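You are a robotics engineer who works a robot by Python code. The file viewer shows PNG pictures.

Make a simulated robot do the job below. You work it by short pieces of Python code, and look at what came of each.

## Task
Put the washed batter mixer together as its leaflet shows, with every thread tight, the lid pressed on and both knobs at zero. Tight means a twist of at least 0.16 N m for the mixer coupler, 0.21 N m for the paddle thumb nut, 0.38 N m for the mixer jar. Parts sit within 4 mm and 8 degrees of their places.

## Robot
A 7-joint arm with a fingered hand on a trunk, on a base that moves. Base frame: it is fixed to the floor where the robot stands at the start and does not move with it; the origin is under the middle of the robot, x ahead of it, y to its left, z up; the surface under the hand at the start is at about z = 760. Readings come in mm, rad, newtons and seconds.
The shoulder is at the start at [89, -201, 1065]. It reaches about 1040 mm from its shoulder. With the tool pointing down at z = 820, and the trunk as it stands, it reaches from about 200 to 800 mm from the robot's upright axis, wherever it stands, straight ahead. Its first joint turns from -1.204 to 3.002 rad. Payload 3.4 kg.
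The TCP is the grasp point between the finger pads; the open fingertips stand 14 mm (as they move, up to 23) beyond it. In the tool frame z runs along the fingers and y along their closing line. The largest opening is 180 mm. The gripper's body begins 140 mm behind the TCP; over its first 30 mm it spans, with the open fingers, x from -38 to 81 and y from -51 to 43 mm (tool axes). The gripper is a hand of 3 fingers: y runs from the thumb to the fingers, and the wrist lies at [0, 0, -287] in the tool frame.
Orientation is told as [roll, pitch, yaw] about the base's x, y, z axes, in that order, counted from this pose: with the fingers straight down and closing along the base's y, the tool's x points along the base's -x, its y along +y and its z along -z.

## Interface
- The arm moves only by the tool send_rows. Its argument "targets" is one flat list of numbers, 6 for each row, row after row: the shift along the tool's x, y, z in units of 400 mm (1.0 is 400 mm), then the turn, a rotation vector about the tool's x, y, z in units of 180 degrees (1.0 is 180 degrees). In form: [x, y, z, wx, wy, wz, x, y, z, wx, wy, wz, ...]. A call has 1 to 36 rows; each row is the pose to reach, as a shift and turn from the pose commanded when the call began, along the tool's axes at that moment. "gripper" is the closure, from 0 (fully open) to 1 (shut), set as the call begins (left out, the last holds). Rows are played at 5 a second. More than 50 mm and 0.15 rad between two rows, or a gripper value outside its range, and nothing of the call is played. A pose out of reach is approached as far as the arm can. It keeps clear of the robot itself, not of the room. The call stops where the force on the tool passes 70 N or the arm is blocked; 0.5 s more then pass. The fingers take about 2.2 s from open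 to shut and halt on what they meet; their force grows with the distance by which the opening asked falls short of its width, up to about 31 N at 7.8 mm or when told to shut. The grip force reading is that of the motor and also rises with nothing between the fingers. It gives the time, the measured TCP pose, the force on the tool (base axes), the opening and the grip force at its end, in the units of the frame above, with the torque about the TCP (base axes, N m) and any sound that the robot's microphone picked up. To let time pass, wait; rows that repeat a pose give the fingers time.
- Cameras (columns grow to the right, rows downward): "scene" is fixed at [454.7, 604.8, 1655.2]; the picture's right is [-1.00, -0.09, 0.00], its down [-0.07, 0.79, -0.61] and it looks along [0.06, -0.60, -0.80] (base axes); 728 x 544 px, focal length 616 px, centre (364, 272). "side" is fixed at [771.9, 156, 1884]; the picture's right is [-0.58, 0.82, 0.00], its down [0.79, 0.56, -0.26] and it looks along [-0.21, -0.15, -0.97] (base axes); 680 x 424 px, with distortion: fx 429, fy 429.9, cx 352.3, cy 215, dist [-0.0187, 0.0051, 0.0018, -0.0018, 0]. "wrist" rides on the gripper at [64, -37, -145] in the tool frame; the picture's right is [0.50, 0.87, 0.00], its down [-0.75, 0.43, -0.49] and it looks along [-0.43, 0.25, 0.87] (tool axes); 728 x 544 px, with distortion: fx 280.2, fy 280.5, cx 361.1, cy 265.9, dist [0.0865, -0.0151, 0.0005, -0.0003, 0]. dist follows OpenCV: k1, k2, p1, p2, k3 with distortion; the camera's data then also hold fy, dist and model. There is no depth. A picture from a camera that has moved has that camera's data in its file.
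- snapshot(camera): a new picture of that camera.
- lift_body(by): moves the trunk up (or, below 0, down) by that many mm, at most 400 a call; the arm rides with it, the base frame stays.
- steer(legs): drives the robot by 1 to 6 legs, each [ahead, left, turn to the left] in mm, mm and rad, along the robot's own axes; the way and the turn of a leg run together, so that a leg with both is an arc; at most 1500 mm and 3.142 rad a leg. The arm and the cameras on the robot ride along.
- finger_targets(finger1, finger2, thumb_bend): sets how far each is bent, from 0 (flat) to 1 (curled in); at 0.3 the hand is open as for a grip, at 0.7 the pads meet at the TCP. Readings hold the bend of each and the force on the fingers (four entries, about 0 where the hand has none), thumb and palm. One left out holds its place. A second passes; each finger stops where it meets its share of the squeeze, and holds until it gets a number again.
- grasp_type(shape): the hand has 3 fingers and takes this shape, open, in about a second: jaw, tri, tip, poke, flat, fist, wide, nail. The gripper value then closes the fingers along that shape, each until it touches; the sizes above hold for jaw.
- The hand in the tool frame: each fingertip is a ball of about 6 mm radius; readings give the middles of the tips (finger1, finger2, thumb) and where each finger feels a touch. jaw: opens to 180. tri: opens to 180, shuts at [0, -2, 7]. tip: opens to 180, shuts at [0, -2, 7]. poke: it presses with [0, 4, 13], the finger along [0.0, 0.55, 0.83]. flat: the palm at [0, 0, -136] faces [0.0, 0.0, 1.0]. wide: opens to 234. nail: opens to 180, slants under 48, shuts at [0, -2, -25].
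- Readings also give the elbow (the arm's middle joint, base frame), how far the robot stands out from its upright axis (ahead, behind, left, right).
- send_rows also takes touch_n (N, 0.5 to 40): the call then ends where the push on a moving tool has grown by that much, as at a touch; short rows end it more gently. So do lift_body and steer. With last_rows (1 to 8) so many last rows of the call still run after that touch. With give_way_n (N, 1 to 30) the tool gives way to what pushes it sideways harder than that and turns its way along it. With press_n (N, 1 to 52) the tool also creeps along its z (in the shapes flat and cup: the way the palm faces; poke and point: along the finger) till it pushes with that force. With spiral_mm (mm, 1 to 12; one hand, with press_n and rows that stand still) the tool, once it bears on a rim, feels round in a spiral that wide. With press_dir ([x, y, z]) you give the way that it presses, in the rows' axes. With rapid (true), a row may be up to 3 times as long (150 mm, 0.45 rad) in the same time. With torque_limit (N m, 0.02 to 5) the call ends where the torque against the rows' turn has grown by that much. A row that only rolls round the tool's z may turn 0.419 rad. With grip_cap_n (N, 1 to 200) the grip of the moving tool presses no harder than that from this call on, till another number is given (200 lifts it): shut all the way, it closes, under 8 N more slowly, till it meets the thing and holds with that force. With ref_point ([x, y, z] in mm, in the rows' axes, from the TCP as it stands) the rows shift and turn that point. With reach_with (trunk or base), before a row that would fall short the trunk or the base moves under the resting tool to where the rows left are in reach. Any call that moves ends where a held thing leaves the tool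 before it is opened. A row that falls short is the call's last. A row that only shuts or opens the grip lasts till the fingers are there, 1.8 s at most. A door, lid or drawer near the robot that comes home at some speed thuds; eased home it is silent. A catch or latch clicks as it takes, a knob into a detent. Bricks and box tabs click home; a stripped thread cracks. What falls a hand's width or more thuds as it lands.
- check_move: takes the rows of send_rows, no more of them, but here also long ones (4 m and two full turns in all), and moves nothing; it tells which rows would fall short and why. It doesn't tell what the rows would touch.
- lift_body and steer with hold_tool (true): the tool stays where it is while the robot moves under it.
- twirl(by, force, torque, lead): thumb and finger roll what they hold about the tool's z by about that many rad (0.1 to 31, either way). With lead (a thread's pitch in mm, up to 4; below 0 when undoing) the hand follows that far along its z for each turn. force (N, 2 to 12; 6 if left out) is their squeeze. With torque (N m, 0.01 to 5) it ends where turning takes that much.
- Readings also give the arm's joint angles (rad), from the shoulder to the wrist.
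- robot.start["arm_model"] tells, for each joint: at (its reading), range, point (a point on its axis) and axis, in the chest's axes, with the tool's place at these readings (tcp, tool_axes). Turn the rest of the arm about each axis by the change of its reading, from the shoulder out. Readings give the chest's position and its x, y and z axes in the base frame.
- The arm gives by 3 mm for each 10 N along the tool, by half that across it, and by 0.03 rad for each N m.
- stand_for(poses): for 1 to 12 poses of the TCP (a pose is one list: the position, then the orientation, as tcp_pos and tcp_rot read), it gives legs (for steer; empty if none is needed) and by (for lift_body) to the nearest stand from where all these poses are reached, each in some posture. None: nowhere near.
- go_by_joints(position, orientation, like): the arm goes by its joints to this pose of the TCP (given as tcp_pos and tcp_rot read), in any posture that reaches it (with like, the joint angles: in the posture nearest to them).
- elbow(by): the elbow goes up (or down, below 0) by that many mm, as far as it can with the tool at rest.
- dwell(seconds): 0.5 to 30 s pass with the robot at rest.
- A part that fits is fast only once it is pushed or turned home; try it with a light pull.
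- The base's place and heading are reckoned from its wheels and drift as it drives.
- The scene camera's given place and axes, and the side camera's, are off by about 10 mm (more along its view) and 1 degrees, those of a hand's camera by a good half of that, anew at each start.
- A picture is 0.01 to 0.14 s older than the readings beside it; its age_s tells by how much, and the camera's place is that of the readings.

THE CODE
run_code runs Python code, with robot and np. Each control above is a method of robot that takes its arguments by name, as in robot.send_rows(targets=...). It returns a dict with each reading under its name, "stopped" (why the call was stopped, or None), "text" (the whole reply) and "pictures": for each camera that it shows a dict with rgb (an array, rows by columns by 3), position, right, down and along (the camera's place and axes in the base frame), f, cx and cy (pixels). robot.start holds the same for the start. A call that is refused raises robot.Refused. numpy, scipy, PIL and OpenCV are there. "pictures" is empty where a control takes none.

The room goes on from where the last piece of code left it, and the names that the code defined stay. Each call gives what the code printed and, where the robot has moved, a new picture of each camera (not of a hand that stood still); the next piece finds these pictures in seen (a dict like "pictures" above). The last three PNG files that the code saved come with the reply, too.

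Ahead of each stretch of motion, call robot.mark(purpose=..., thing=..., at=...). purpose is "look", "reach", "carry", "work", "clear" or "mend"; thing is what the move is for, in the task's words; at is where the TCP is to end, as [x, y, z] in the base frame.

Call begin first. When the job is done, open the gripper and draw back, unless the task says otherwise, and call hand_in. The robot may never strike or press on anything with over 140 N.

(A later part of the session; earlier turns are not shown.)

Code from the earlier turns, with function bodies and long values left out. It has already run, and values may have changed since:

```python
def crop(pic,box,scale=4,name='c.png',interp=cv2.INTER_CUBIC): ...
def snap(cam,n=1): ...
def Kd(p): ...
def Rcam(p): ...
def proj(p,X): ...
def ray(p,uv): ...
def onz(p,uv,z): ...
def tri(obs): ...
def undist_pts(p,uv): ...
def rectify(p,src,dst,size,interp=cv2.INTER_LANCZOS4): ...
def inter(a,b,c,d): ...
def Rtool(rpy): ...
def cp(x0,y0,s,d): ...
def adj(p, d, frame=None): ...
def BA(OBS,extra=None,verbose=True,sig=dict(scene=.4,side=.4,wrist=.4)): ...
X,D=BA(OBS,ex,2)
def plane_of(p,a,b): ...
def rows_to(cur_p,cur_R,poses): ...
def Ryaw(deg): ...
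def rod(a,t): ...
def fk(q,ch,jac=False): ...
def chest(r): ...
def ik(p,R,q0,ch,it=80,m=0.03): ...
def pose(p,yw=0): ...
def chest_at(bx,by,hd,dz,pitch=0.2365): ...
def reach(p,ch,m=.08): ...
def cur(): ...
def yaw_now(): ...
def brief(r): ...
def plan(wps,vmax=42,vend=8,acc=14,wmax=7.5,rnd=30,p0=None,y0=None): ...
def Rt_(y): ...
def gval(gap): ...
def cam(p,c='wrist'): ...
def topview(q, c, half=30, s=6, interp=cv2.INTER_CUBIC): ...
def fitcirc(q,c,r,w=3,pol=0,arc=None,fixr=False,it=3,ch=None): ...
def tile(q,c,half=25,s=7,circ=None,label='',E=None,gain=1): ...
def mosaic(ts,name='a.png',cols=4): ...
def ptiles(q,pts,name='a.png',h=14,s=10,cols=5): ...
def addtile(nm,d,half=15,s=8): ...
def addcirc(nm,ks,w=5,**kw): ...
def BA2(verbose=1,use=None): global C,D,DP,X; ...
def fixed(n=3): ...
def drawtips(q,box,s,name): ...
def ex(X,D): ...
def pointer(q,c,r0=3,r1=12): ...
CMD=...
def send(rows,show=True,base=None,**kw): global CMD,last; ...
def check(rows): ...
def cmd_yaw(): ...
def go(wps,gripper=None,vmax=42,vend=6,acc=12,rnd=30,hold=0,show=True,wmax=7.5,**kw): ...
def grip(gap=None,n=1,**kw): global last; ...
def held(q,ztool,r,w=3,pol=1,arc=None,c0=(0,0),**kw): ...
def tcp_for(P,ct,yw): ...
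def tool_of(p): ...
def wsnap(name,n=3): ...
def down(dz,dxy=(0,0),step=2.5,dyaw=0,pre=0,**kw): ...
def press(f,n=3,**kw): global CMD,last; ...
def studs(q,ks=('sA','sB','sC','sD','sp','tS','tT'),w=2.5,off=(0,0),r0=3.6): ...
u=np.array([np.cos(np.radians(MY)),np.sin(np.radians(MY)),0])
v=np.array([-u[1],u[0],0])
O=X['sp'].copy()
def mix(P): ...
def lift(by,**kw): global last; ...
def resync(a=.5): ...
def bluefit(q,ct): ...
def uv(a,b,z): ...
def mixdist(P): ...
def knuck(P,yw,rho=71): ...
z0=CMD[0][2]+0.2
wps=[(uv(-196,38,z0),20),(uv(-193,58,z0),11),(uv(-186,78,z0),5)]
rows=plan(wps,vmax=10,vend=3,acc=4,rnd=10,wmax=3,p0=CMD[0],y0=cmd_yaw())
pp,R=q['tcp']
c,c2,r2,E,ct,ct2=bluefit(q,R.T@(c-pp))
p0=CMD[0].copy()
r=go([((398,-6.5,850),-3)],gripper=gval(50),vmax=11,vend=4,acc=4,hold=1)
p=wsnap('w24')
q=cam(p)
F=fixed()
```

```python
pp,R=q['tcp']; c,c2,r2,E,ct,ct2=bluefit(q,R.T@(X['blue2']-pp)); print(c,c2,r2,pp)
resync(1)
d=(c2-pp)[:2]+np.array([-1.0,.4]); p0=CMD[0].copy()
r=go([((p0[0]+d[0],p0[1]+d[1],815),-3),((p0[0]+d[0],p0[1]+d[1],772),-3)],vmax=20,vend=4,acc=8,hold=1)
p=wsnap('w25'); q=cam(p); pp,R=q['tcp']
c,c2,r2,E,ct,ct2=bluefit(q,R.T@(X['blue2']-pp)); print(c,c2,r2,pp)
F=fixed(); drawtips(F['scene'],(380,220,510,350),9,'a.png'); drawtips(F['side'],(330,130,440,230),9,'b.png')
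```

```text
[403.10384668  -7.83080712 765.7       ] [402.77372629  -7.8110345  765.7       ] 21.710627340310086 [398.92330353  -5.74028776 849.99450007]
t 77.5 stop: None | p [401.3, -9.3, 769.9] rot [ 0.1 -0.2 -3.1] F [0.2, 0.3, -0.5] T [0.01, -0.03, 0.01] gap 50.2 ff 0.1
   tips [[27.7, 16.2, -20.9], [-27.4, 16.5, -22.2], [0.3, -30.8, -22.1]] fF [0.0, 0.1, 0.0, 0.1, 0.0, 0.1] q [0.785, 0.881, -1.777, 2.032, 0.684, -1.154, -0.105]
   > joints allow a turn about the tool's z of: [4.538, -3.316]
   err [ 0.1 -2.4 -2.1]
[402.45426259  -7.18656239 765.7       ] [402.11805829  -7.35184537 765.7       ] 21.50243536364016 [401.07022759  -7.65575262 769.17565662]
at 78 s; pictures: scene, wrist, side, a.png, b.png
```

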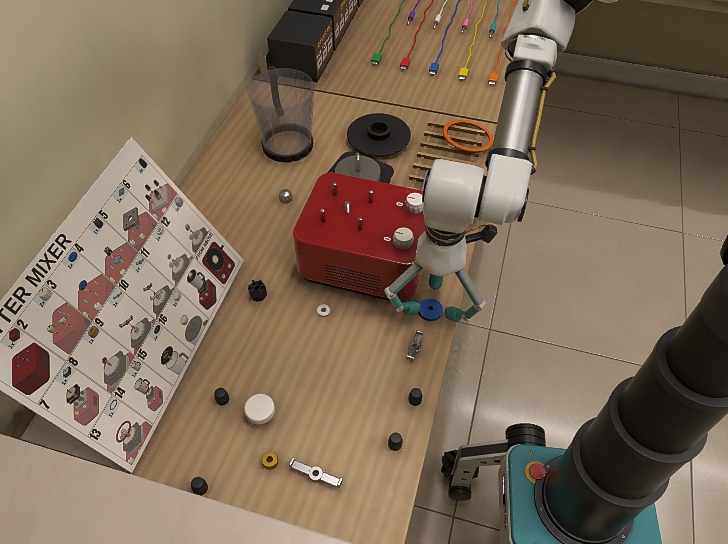

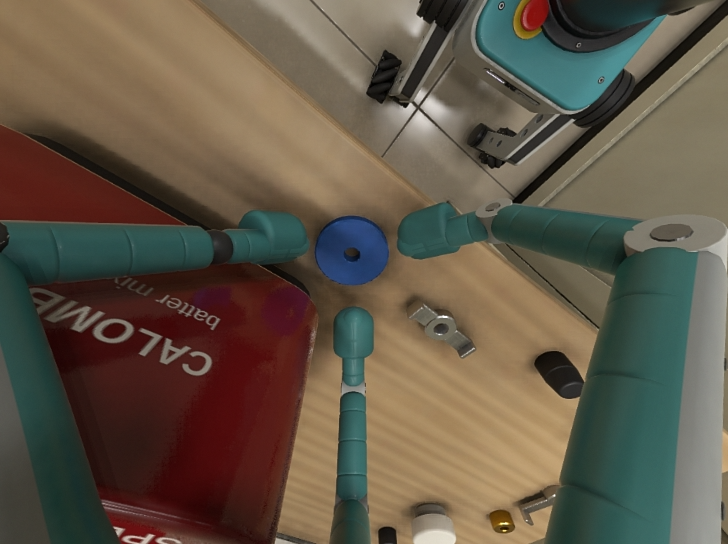

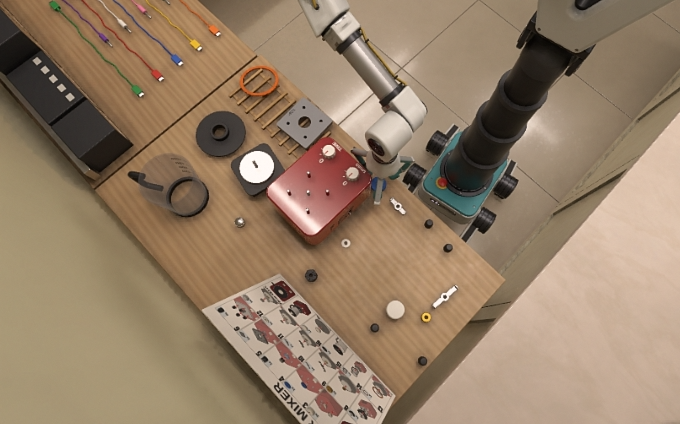

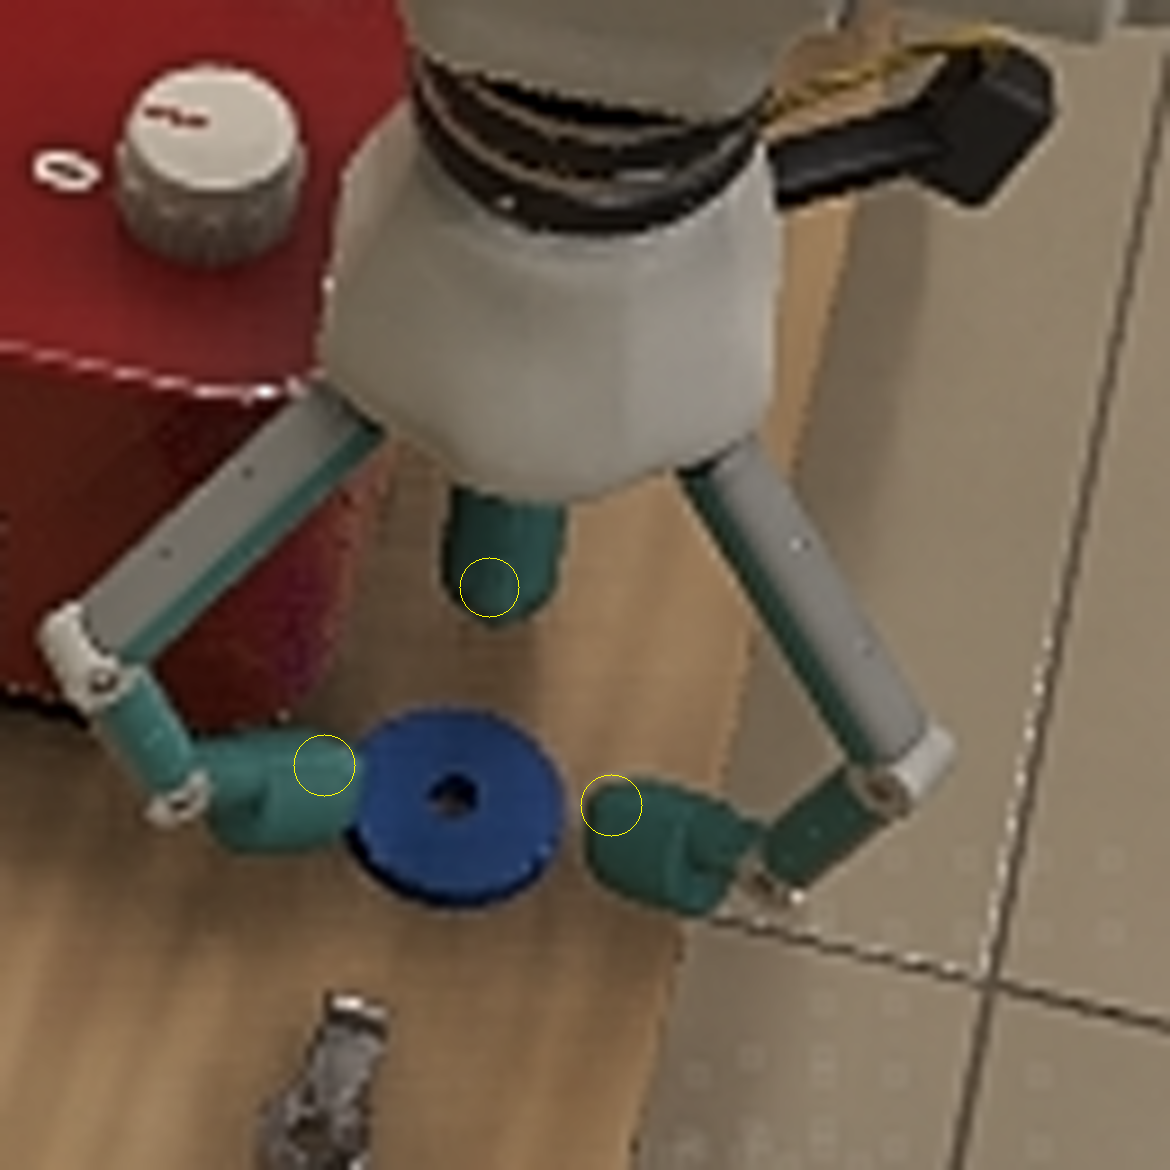

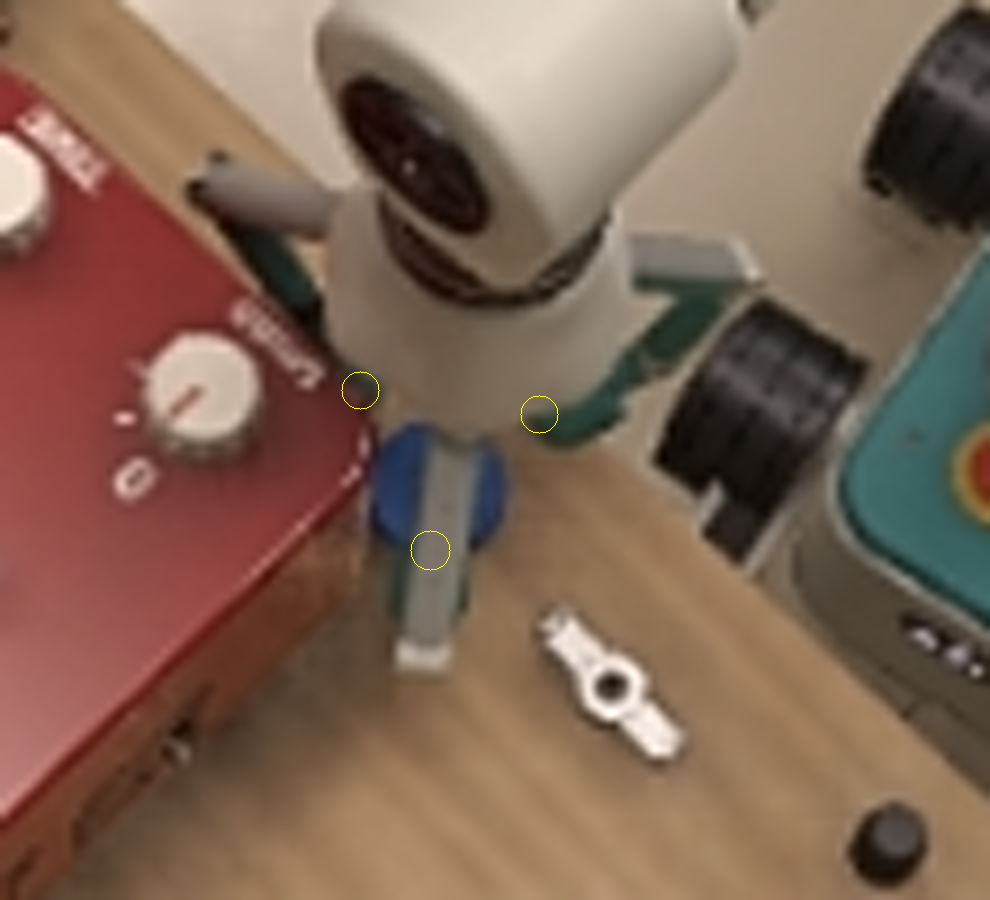

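```python
resync(1)
r=down(28,(0.3,0.3),step=2.8,pre=2,touch_n=2.5)
p=wsnap('w26'); q=cam(p); pp,R=q['tcp']
c,c2,r2,E,ct,ct2=bluefit(q,R.T@(X['blue2']+[2,0,0]-pp)); print(c,c2,r2,pp)
mosaic([tile(q,c,50,8,[(c,4.9),(c2,r2)],'blue',E)],'b.png')
F=fixed(); drawtips(F['scene'],(380,220,510,350),9,'a.png')
```

```text
t 80.3 stop: stopped in row 10: the force on the tool changed by as much as was asked; the commanded pose now lies on the row's line, as far along as the tool got | p [402.2, -7.2, 744.5] rot [-0.4 -0.3 -3.2] F [0.8, 0.4, 1.8] T [-0.01, -0.02, 0.01] gap 50.2 ff 0.0
   tips [[27.3, 15.3, -21.5], [-27.4, 16.5, -22.2], [0.3, -30.8, -22.1]] fF [0.2, 0.2, 0.0, 0.0, 0.1, 0.0] q [0.757, 0.845, -1.78, 1.957, 0.663, -1.121, -0.11]
   > joints allow a turn about the tool's z of: [4.538, -3.316]
   > stopped in row 10: the force on the tool changed by as much as was asked; the commanded pose now lies on the row's line, as far along as the tool got
   err [0.6 1.8 2.6]
[403.97075448  -7.0732667  765.7       ] [403.64825051  -7.17133971 765.7       ] 21.61030851653717 [403.33851576  -7.21914694 744.57034071]
at 80 s; pictures: scene, wrist, side, b.png, a.png
```

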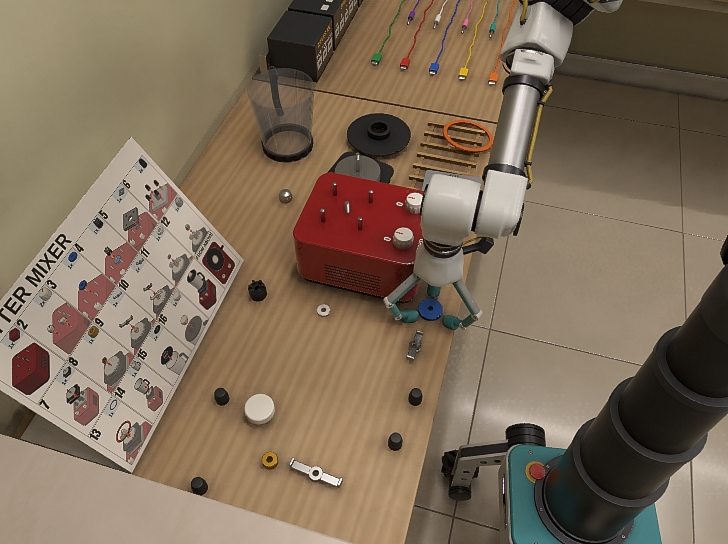

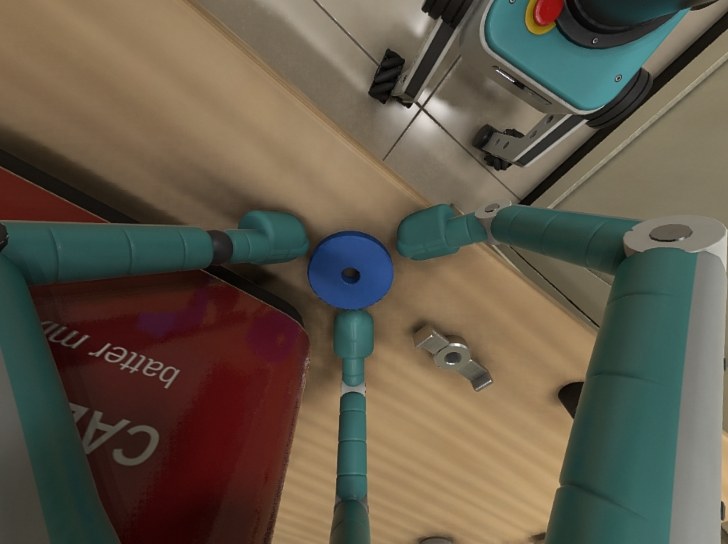

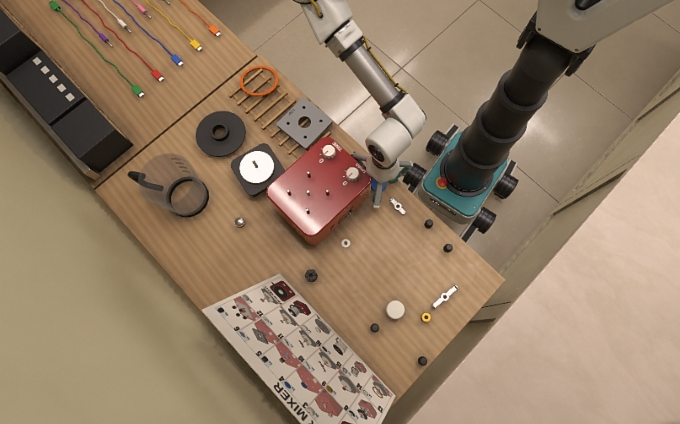

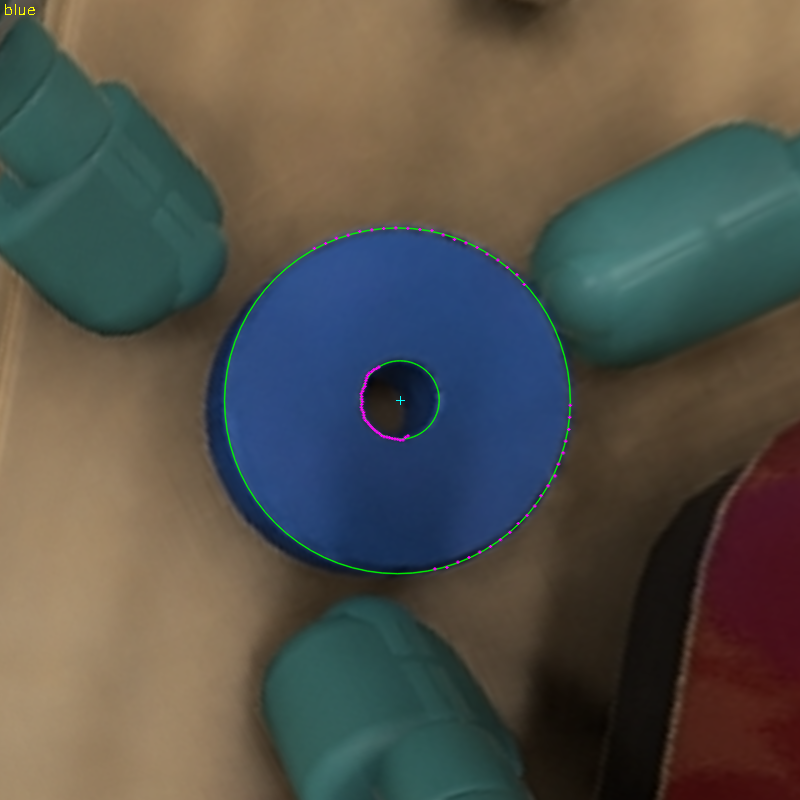

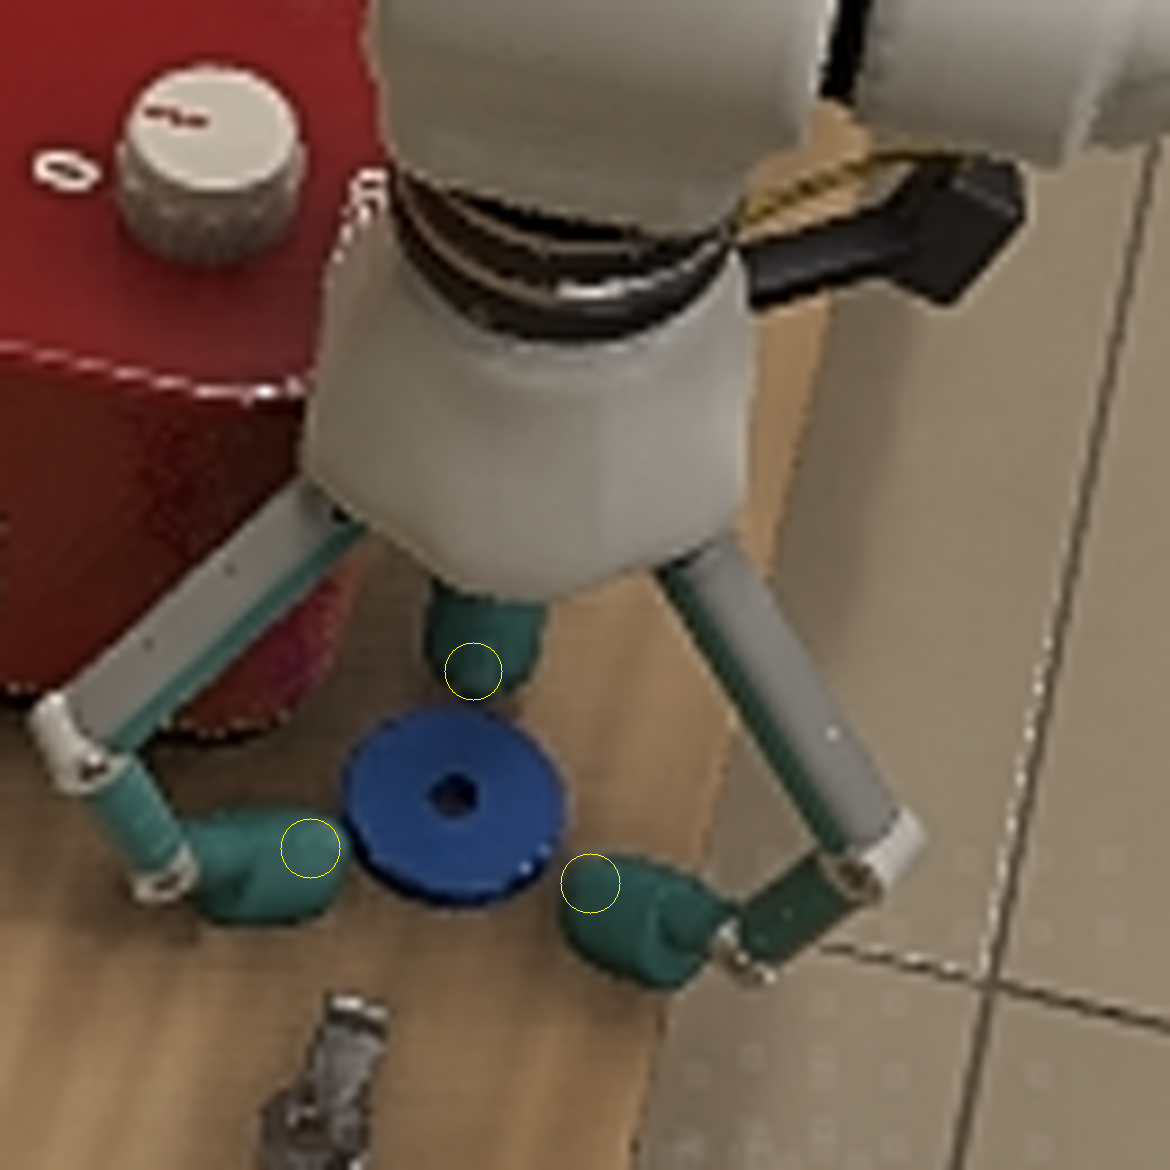

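```python
r=press(3,n=9,gripper=1.0,grip_cap_n=5)
p=wsnap('w27'); q=cam(p); pp,R=q['tcp']
c,c2,r2,E,ct,ct2=bluefit(q,R.T@(X['blue2']+[3,0,0]-pp)); print(c,c2,r2,pp,ct)
mosaic([tile(q,c,50,8,[(c,4.9),(c2,r2)],'blue',E)],'b.png')
```

```text
t 83.0 stop: None | p [403.6, -7.2, 744.6] rot [-0.4 -0.3 -3.2] F [0.1, -0.9, 2.5] T [0.0, -0.02, -0.02] gap 39.2 ff 4.5
   tips [[21.1, 13.2, -25.9], [-22.3, 12.5, -24.8], [-0.8, -25.0, -26.1]] fF [3.5, 4.7, 0.0, 0.0, 4.2, 0.0] q [0.756, 0.843, -1.78, 1.955, 0.661, -1.121, -0.11]
   > mean force: [0.54, -0.5, 2.83]
   > touch: [[17.8, 10.2, -22.8], [-20.5, 10.3, -22.6], [0.4, -21.8, -23.3]]
   > joints allow a turn about the tool's z of: [4.538, -3.316]
[401.96939196  -6.62573525 765.7       ] [401.61923408  -6.65028024 765.7       ] 21.52772720083438 [402.52315634  -6.6312636  743.71357992] [  0.47141779  -0.16190383 -21.98774445]
at 83 s; pictures: scene, wrist, side, b.png
```

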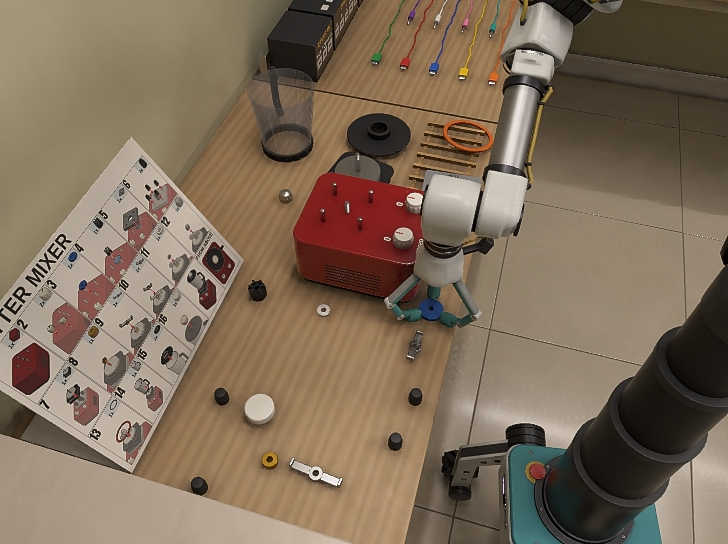

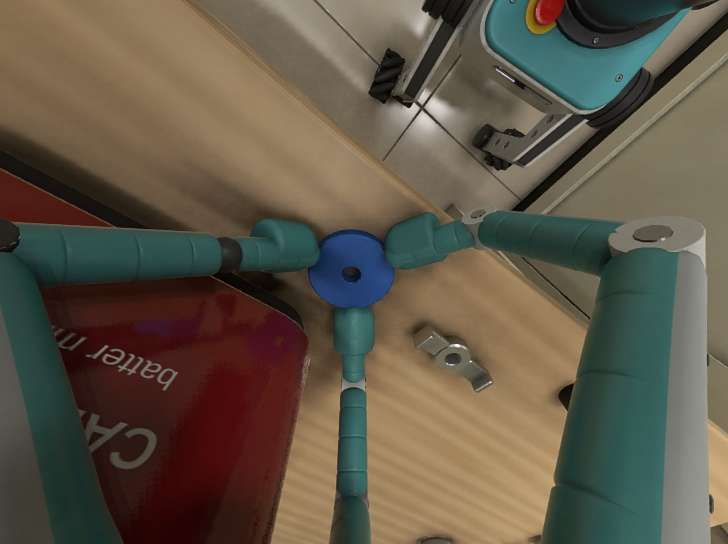

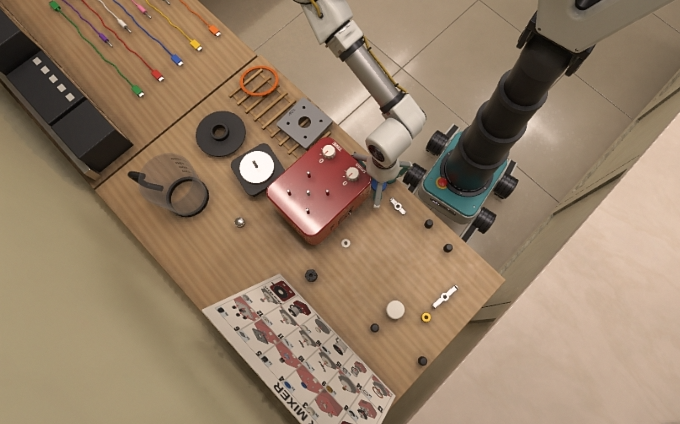

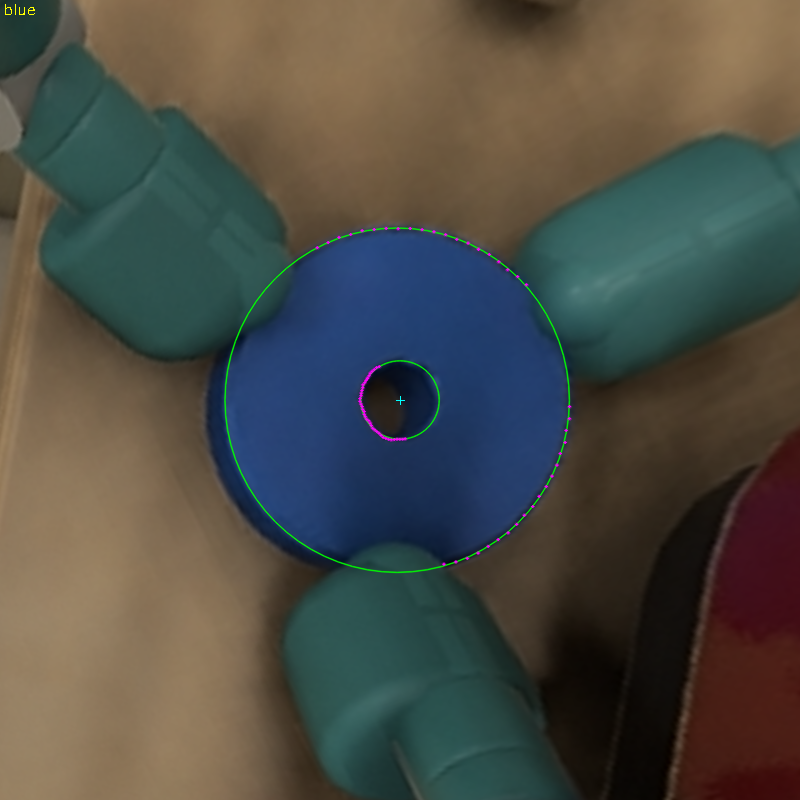

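```python
robot.mark(purpose="mend",thing="blue disc",at=[403,-7,740])
r=grip(46.5)
r=press(5,n=6)
```

```text
t 84.4 stop: None | p [403.0, -8.5, 743.5] rot [-0.4 -0.3 -3.2] F [0.1, -0.5, 0.4] T [0.0, -0.01, 0.0] gap 46.7 ff 0.1
   tips [[25.3, 13.7, -24.6], [-26.9, 14.8, -25.1], [-0.3, -30.6, -25.1]] fF [0.0, 0.1, 0.0, 0.0, 0.0, 0.5] q [0.754, 0.843, -1.782, 1.953, 0.66, -1.119, -0.11]
   > mean force: [0.37, -0.12, 1.55]
   > joints allow a turn about the tool's z of: [4.538, -3.316]
t 85.8 stop: None | p [402.7, -6.9, 742.7] rot [-0.4 -0.4 -3.3] F [-0.9, -0.6, 4.6] T [-0.1, -0.07, -0.06] gap 47.2 ff 0.0
   tips [[26.2, 15.3, -25.4], [-26.9, 14.8, -25.1], [-0.3, -30.6, -25.1]] fF [0.2, 0.0, 0.0, 0.0, 2.1, 2.6] q [0.752, 0.841, -1.782, 1.95, 0.656, -1.117, -0.108]
   > mean force: [-0.19, -0.42, 3.94]
   > touch: [-, -, [1.7, -30.0, -18.2]]
   > joints allow a turn about the tool's z of: [4.538, -3.316]
at 86 s; pictures: scene, wrist, side
```

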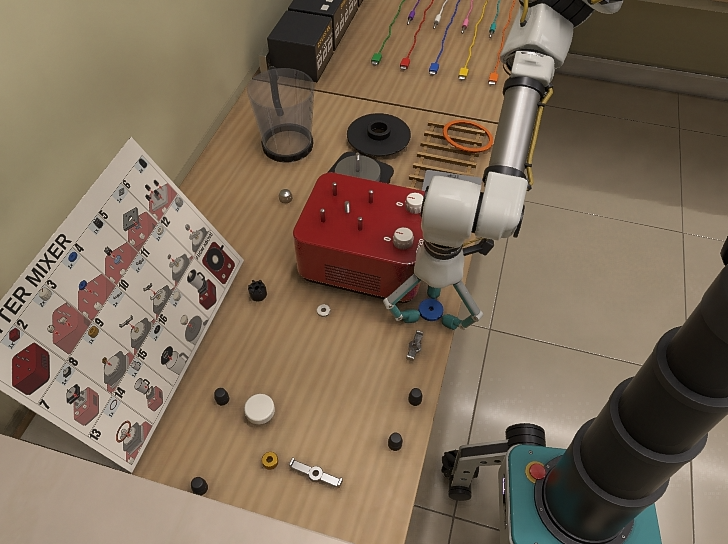

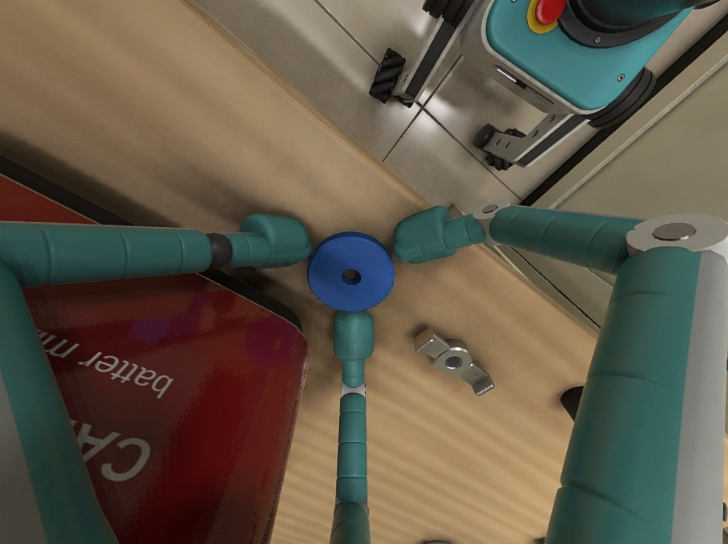

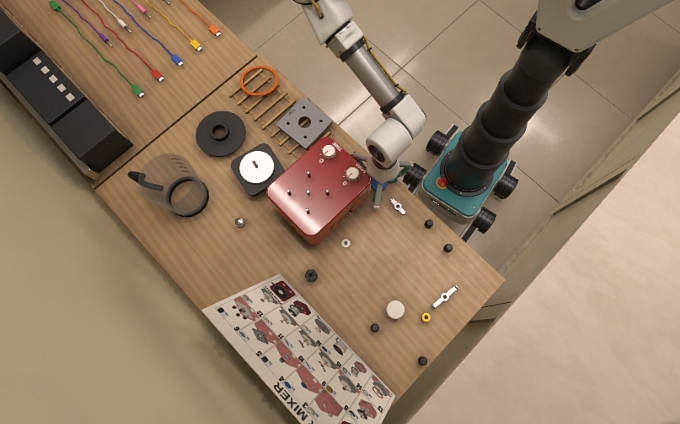

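```python
resync(1); p0=CMD[0].copy(); d=-6.5*u+5*v
rows=[(p0+d*f,-3.2) for f in (.25,.5,.75,1,1,1,1,1,1)]
r=send(rows,press_n=5)
p=wsnap('w28'); q=cam(p); pp,R=q['tcp']
c,c2,r2,E,ct,ct2=bluefit(q,R.T@(np.r_[pp[:2]+[1.5,-1],765.9]-pp)); print(c,c2,r2,pp,ct)
mosaic([tile(q,c,50,8,[(c,4.9),(c2,r2)],'blue',E)],'b.png')
```

```text
t 87.8 stop: None | p [397.4, -2.2, 741.3] rot [-0.3  0.1 -3.1] F [0.9, -1.4, 5.9] T [-0.11, 0.01, 0.0] gap 46.8 ff 0.2
   tips [[26.4, 14.5, -23.9], [-26.9, 14.8, -25.1], [-0.3, -30.6, -25.1]] fF [0.0, 0.1, 0.1, 0.0, 5.6, 0.0] q [0.749, 0.834, -1.78, 1.955, 0.661, -1.124, -0.105]
   > mean force: [1.27, -1.49, 4.82]
   > touch: [-, -, [-0.3, -28.2, -18.0]]
   > joints allow a turn about the tool's z of: [4.363, -3.316]
   err [ 0.2 -1.4 -1.4]
[398.9927123   -3.11038198 765.9       ] [398.64834646  -3.17206465 765.9       ] 21.621523189017765 [396.92985044  -1.43084722 742.0327958 ] [ -2.0796641   -1.67943536 -23.86575301]
at 88 s; pictures: scene, wrist, side, b.png
```

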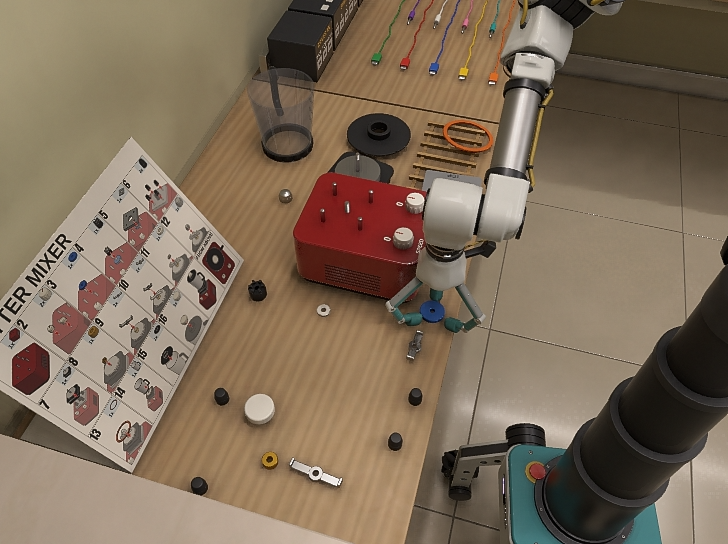

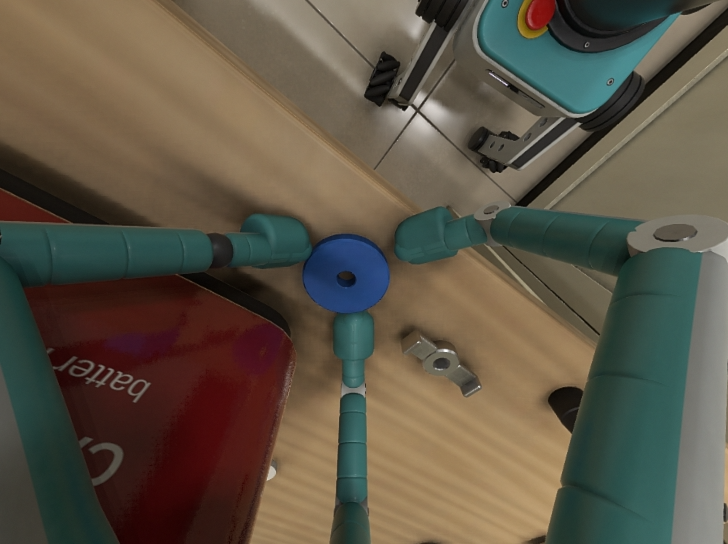

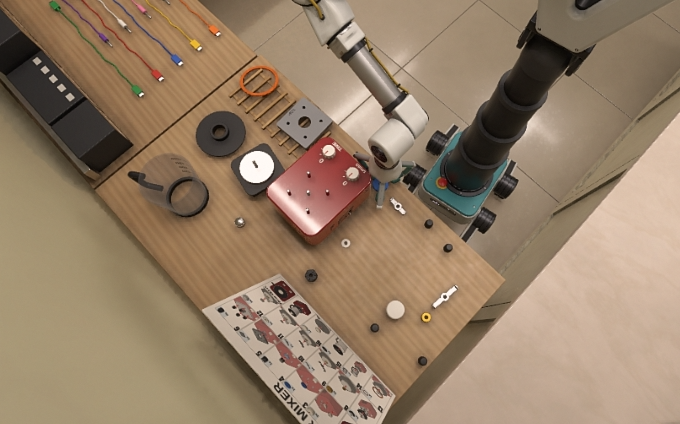

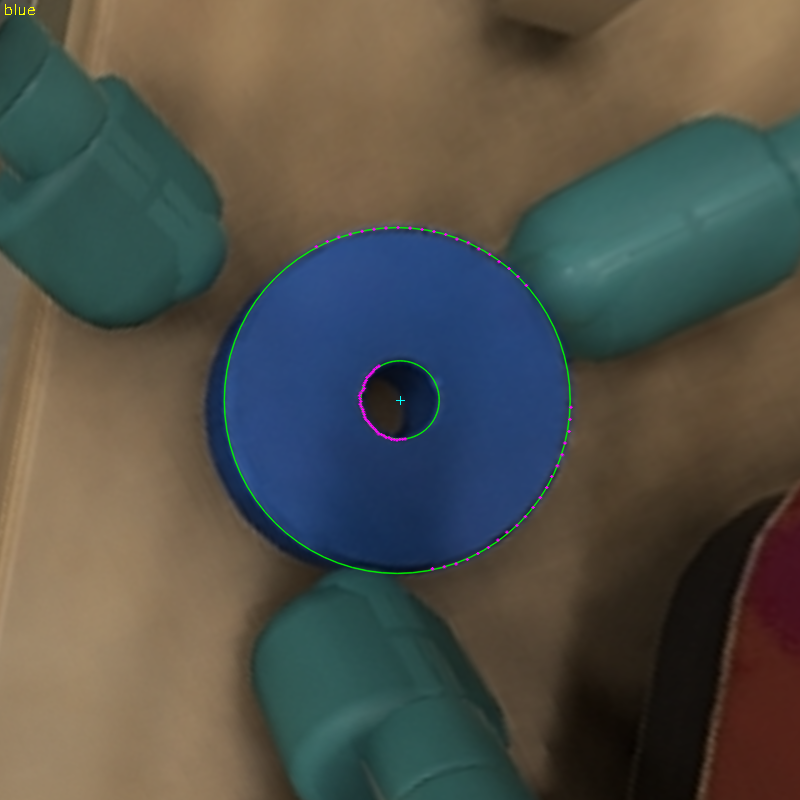

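```python
r=press(7,n=4)
r=press(7,n=9,gripper=1.0,grip_cap_n=5)
p=wsnap('w29'); q=cam(p); pp,R=q['tcp']
c,c2,r2,E,ct,ct2=bluefit(q,R.T@(np.r_[pp[:2]+[1.5,-1],765.9]-pp)); print(c,c2,r2,pp,ct)
mosaic([tile(q,c,50,8,[(c,4.9),(c2,r2)],'blue',E)],'b.png')
```

```text
t 88.8 stop: None | p [397.4, -2.3, 741.1] rot [-0.4  0.1 -3.1] F [-0.1, -2.1, 8.2] T [-0.16, 0.02, -0.01] gap 46.7 ff 0.0
   tips [[26.4, 14.5, -23.9], [-26.9, 14.8, -25.1], [-0.2, -29.0, -24.3]] fF [0.9, 0.1, 0.0, 0.0, 7.1, 0.1] q [0.747, 0.834, -1.78, 1.953, 0.663, -1.124, -0.105]
   > mean force: [0.6, -1.51, 6.29]
   > touch: [[22.5, 13.3, -17.8], -, [-0.8, -29.2, -17.4]]
   > joints allow a turn about the tool's z of: [4.363, -3.316]
t 90.8 stop: None | p [396.2, -2.1, 741.4] rot [-0.2  0.1 -3.3] F [-0.4, -3.6, 6.6] T [-0.09, -0.01, -0.04] gap 41.1 ff 5.4
   tips [[19.3, 12.2, -26.0], [-24.4, 13.6, -25.1], [-0.1, -26.5, -26.6]] fF [3.4, 5.4, 0.0, 0.0, 10.5, 0.0] q [0.745, 0.833, -1.78, 1.951, 0.66, -1.122, -0.103]
   > mean force: [0.09, -2.24, 6.46]
   > touch: [[16.1, 9.3, -26.8], [-20.1, 12.2, -24.0], [-0.4, -25.0, -22.4]]
   > joints allow a turn about the tool's z of: [4.363, -3.316]
[398.34423774  -2.03269395 765.9       ] [397.99958654  -2.08142021 765.9       ] 21.588971526141577 [396.87042914  -1.43221535 740.6622433 ] [ -1.4520835   -0.58492457 -25.23938126]
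at 91 s; pictures: scene, wrist, side, b.png
```

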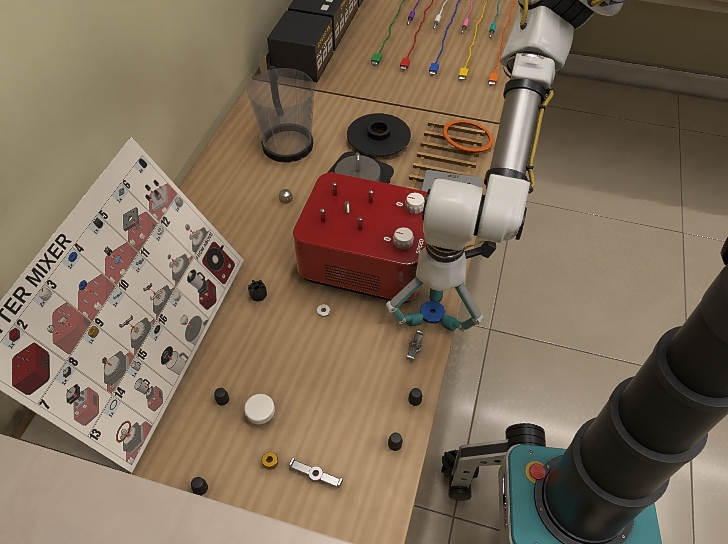

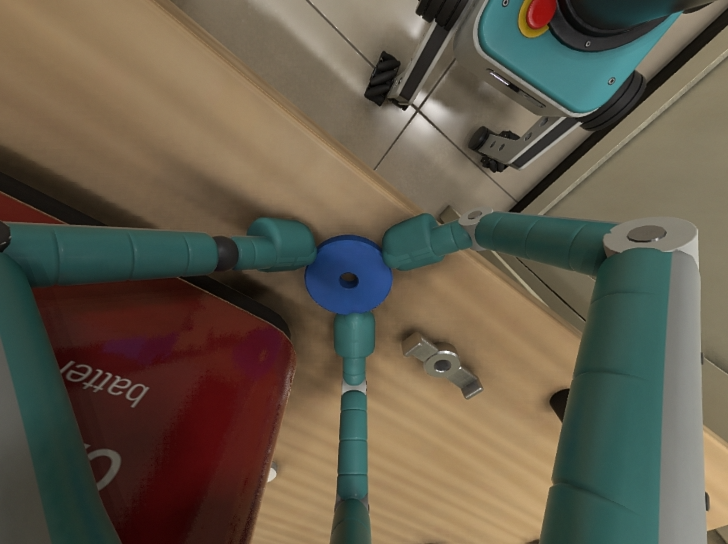

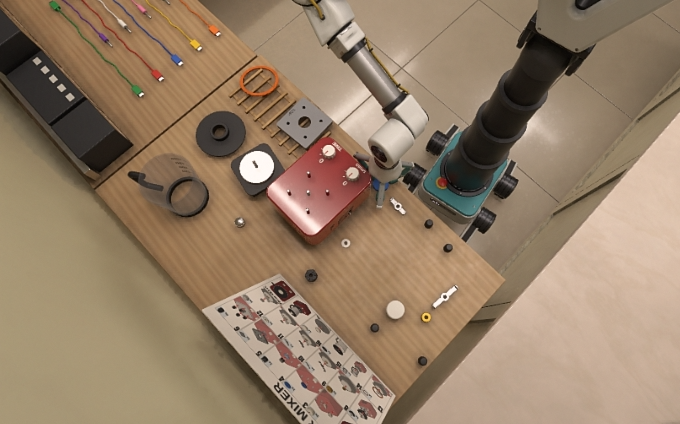

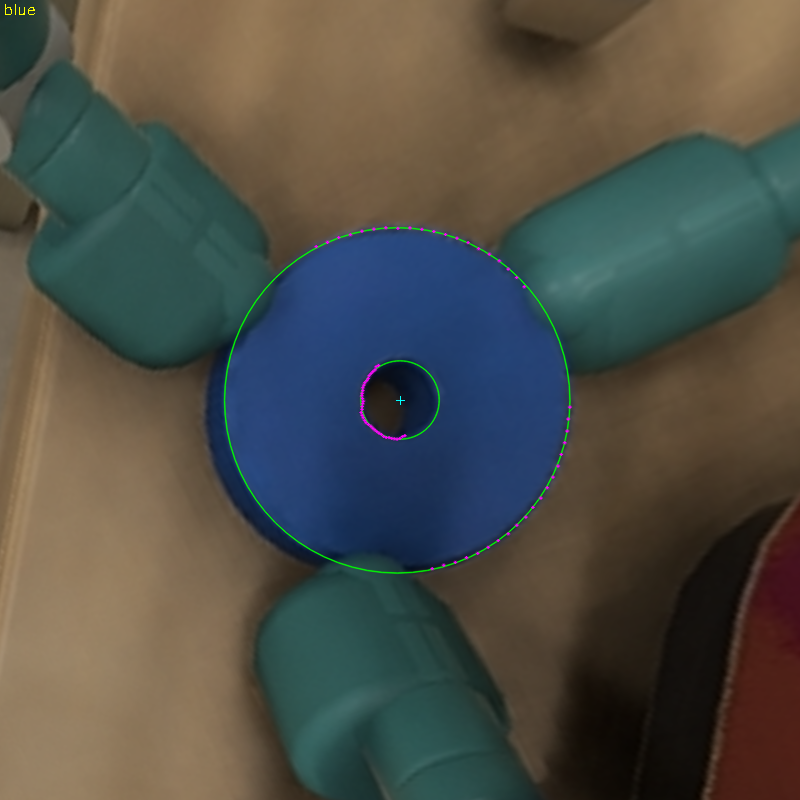

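```python
robot.mark(purpose="carry",thing="blue disc",at=[561,-116,880])
CMD[0]=CMD[0]-[0,0,2]; p0=CMD[0].copy()
r=send([(p0+[0,0,dz],-3.2) for dz in (4,10,14,14,14,14)])
p=wsnap('w30'); q=cam(p); pp,R=q['tcp']
c,c2,r2,E,ct,ct2=bluefit(q,ct); print(c,c2,r2,pp,ct)
mosaic([tile(q,c,50,8,[(c,4.9),(c2,r2)],'blue',E)],'b.png')
F=fixed(); drawtips(F['scene'],(380,240,510,350),9,'a.png')
```

```text
t 92.1 stop: None | p [395.6, -0.9, 752.7] rot [ 0.3  0.2 -2.7] F [-0.5, 0.4, 0.3] T [-0.02, 0.02, 0.02] gap 40.6 ff 4.5
   tips [[20.2, 11.2, -25.3], [-24.4, 13.6, -25.1], [0.1, -27.2, -25.2]] fF [3.2, 4.2, 0.0, 0.0, 5.0, 0.0] q [0.756, 0.852, -1.775, 1.99, 0.67, -1.134, -0.112]
   > mean force: [0.13, 0.15, -0.01]
   > touch: [[15.7, 9.1, -24.6], [-19.8, 12.8, -25.1], [-0.8, -22.0, -25.3]]
   > joints allow a turn about the tool's z of: [4.363, -3.316]
   err [-0.6  1.2 -0.7]
[397.80874652  -1.45110266 778.5188728 ] [397.30331904  -1.38721686 778.5188728 ] 21.4751273900375 [396.26152194  -0.48865327 753.29116279] [ -1.46150918  -0.73951359 -25.24033827]
at 92 s; pictures: scene, wrist, side, b.png, a.png
```

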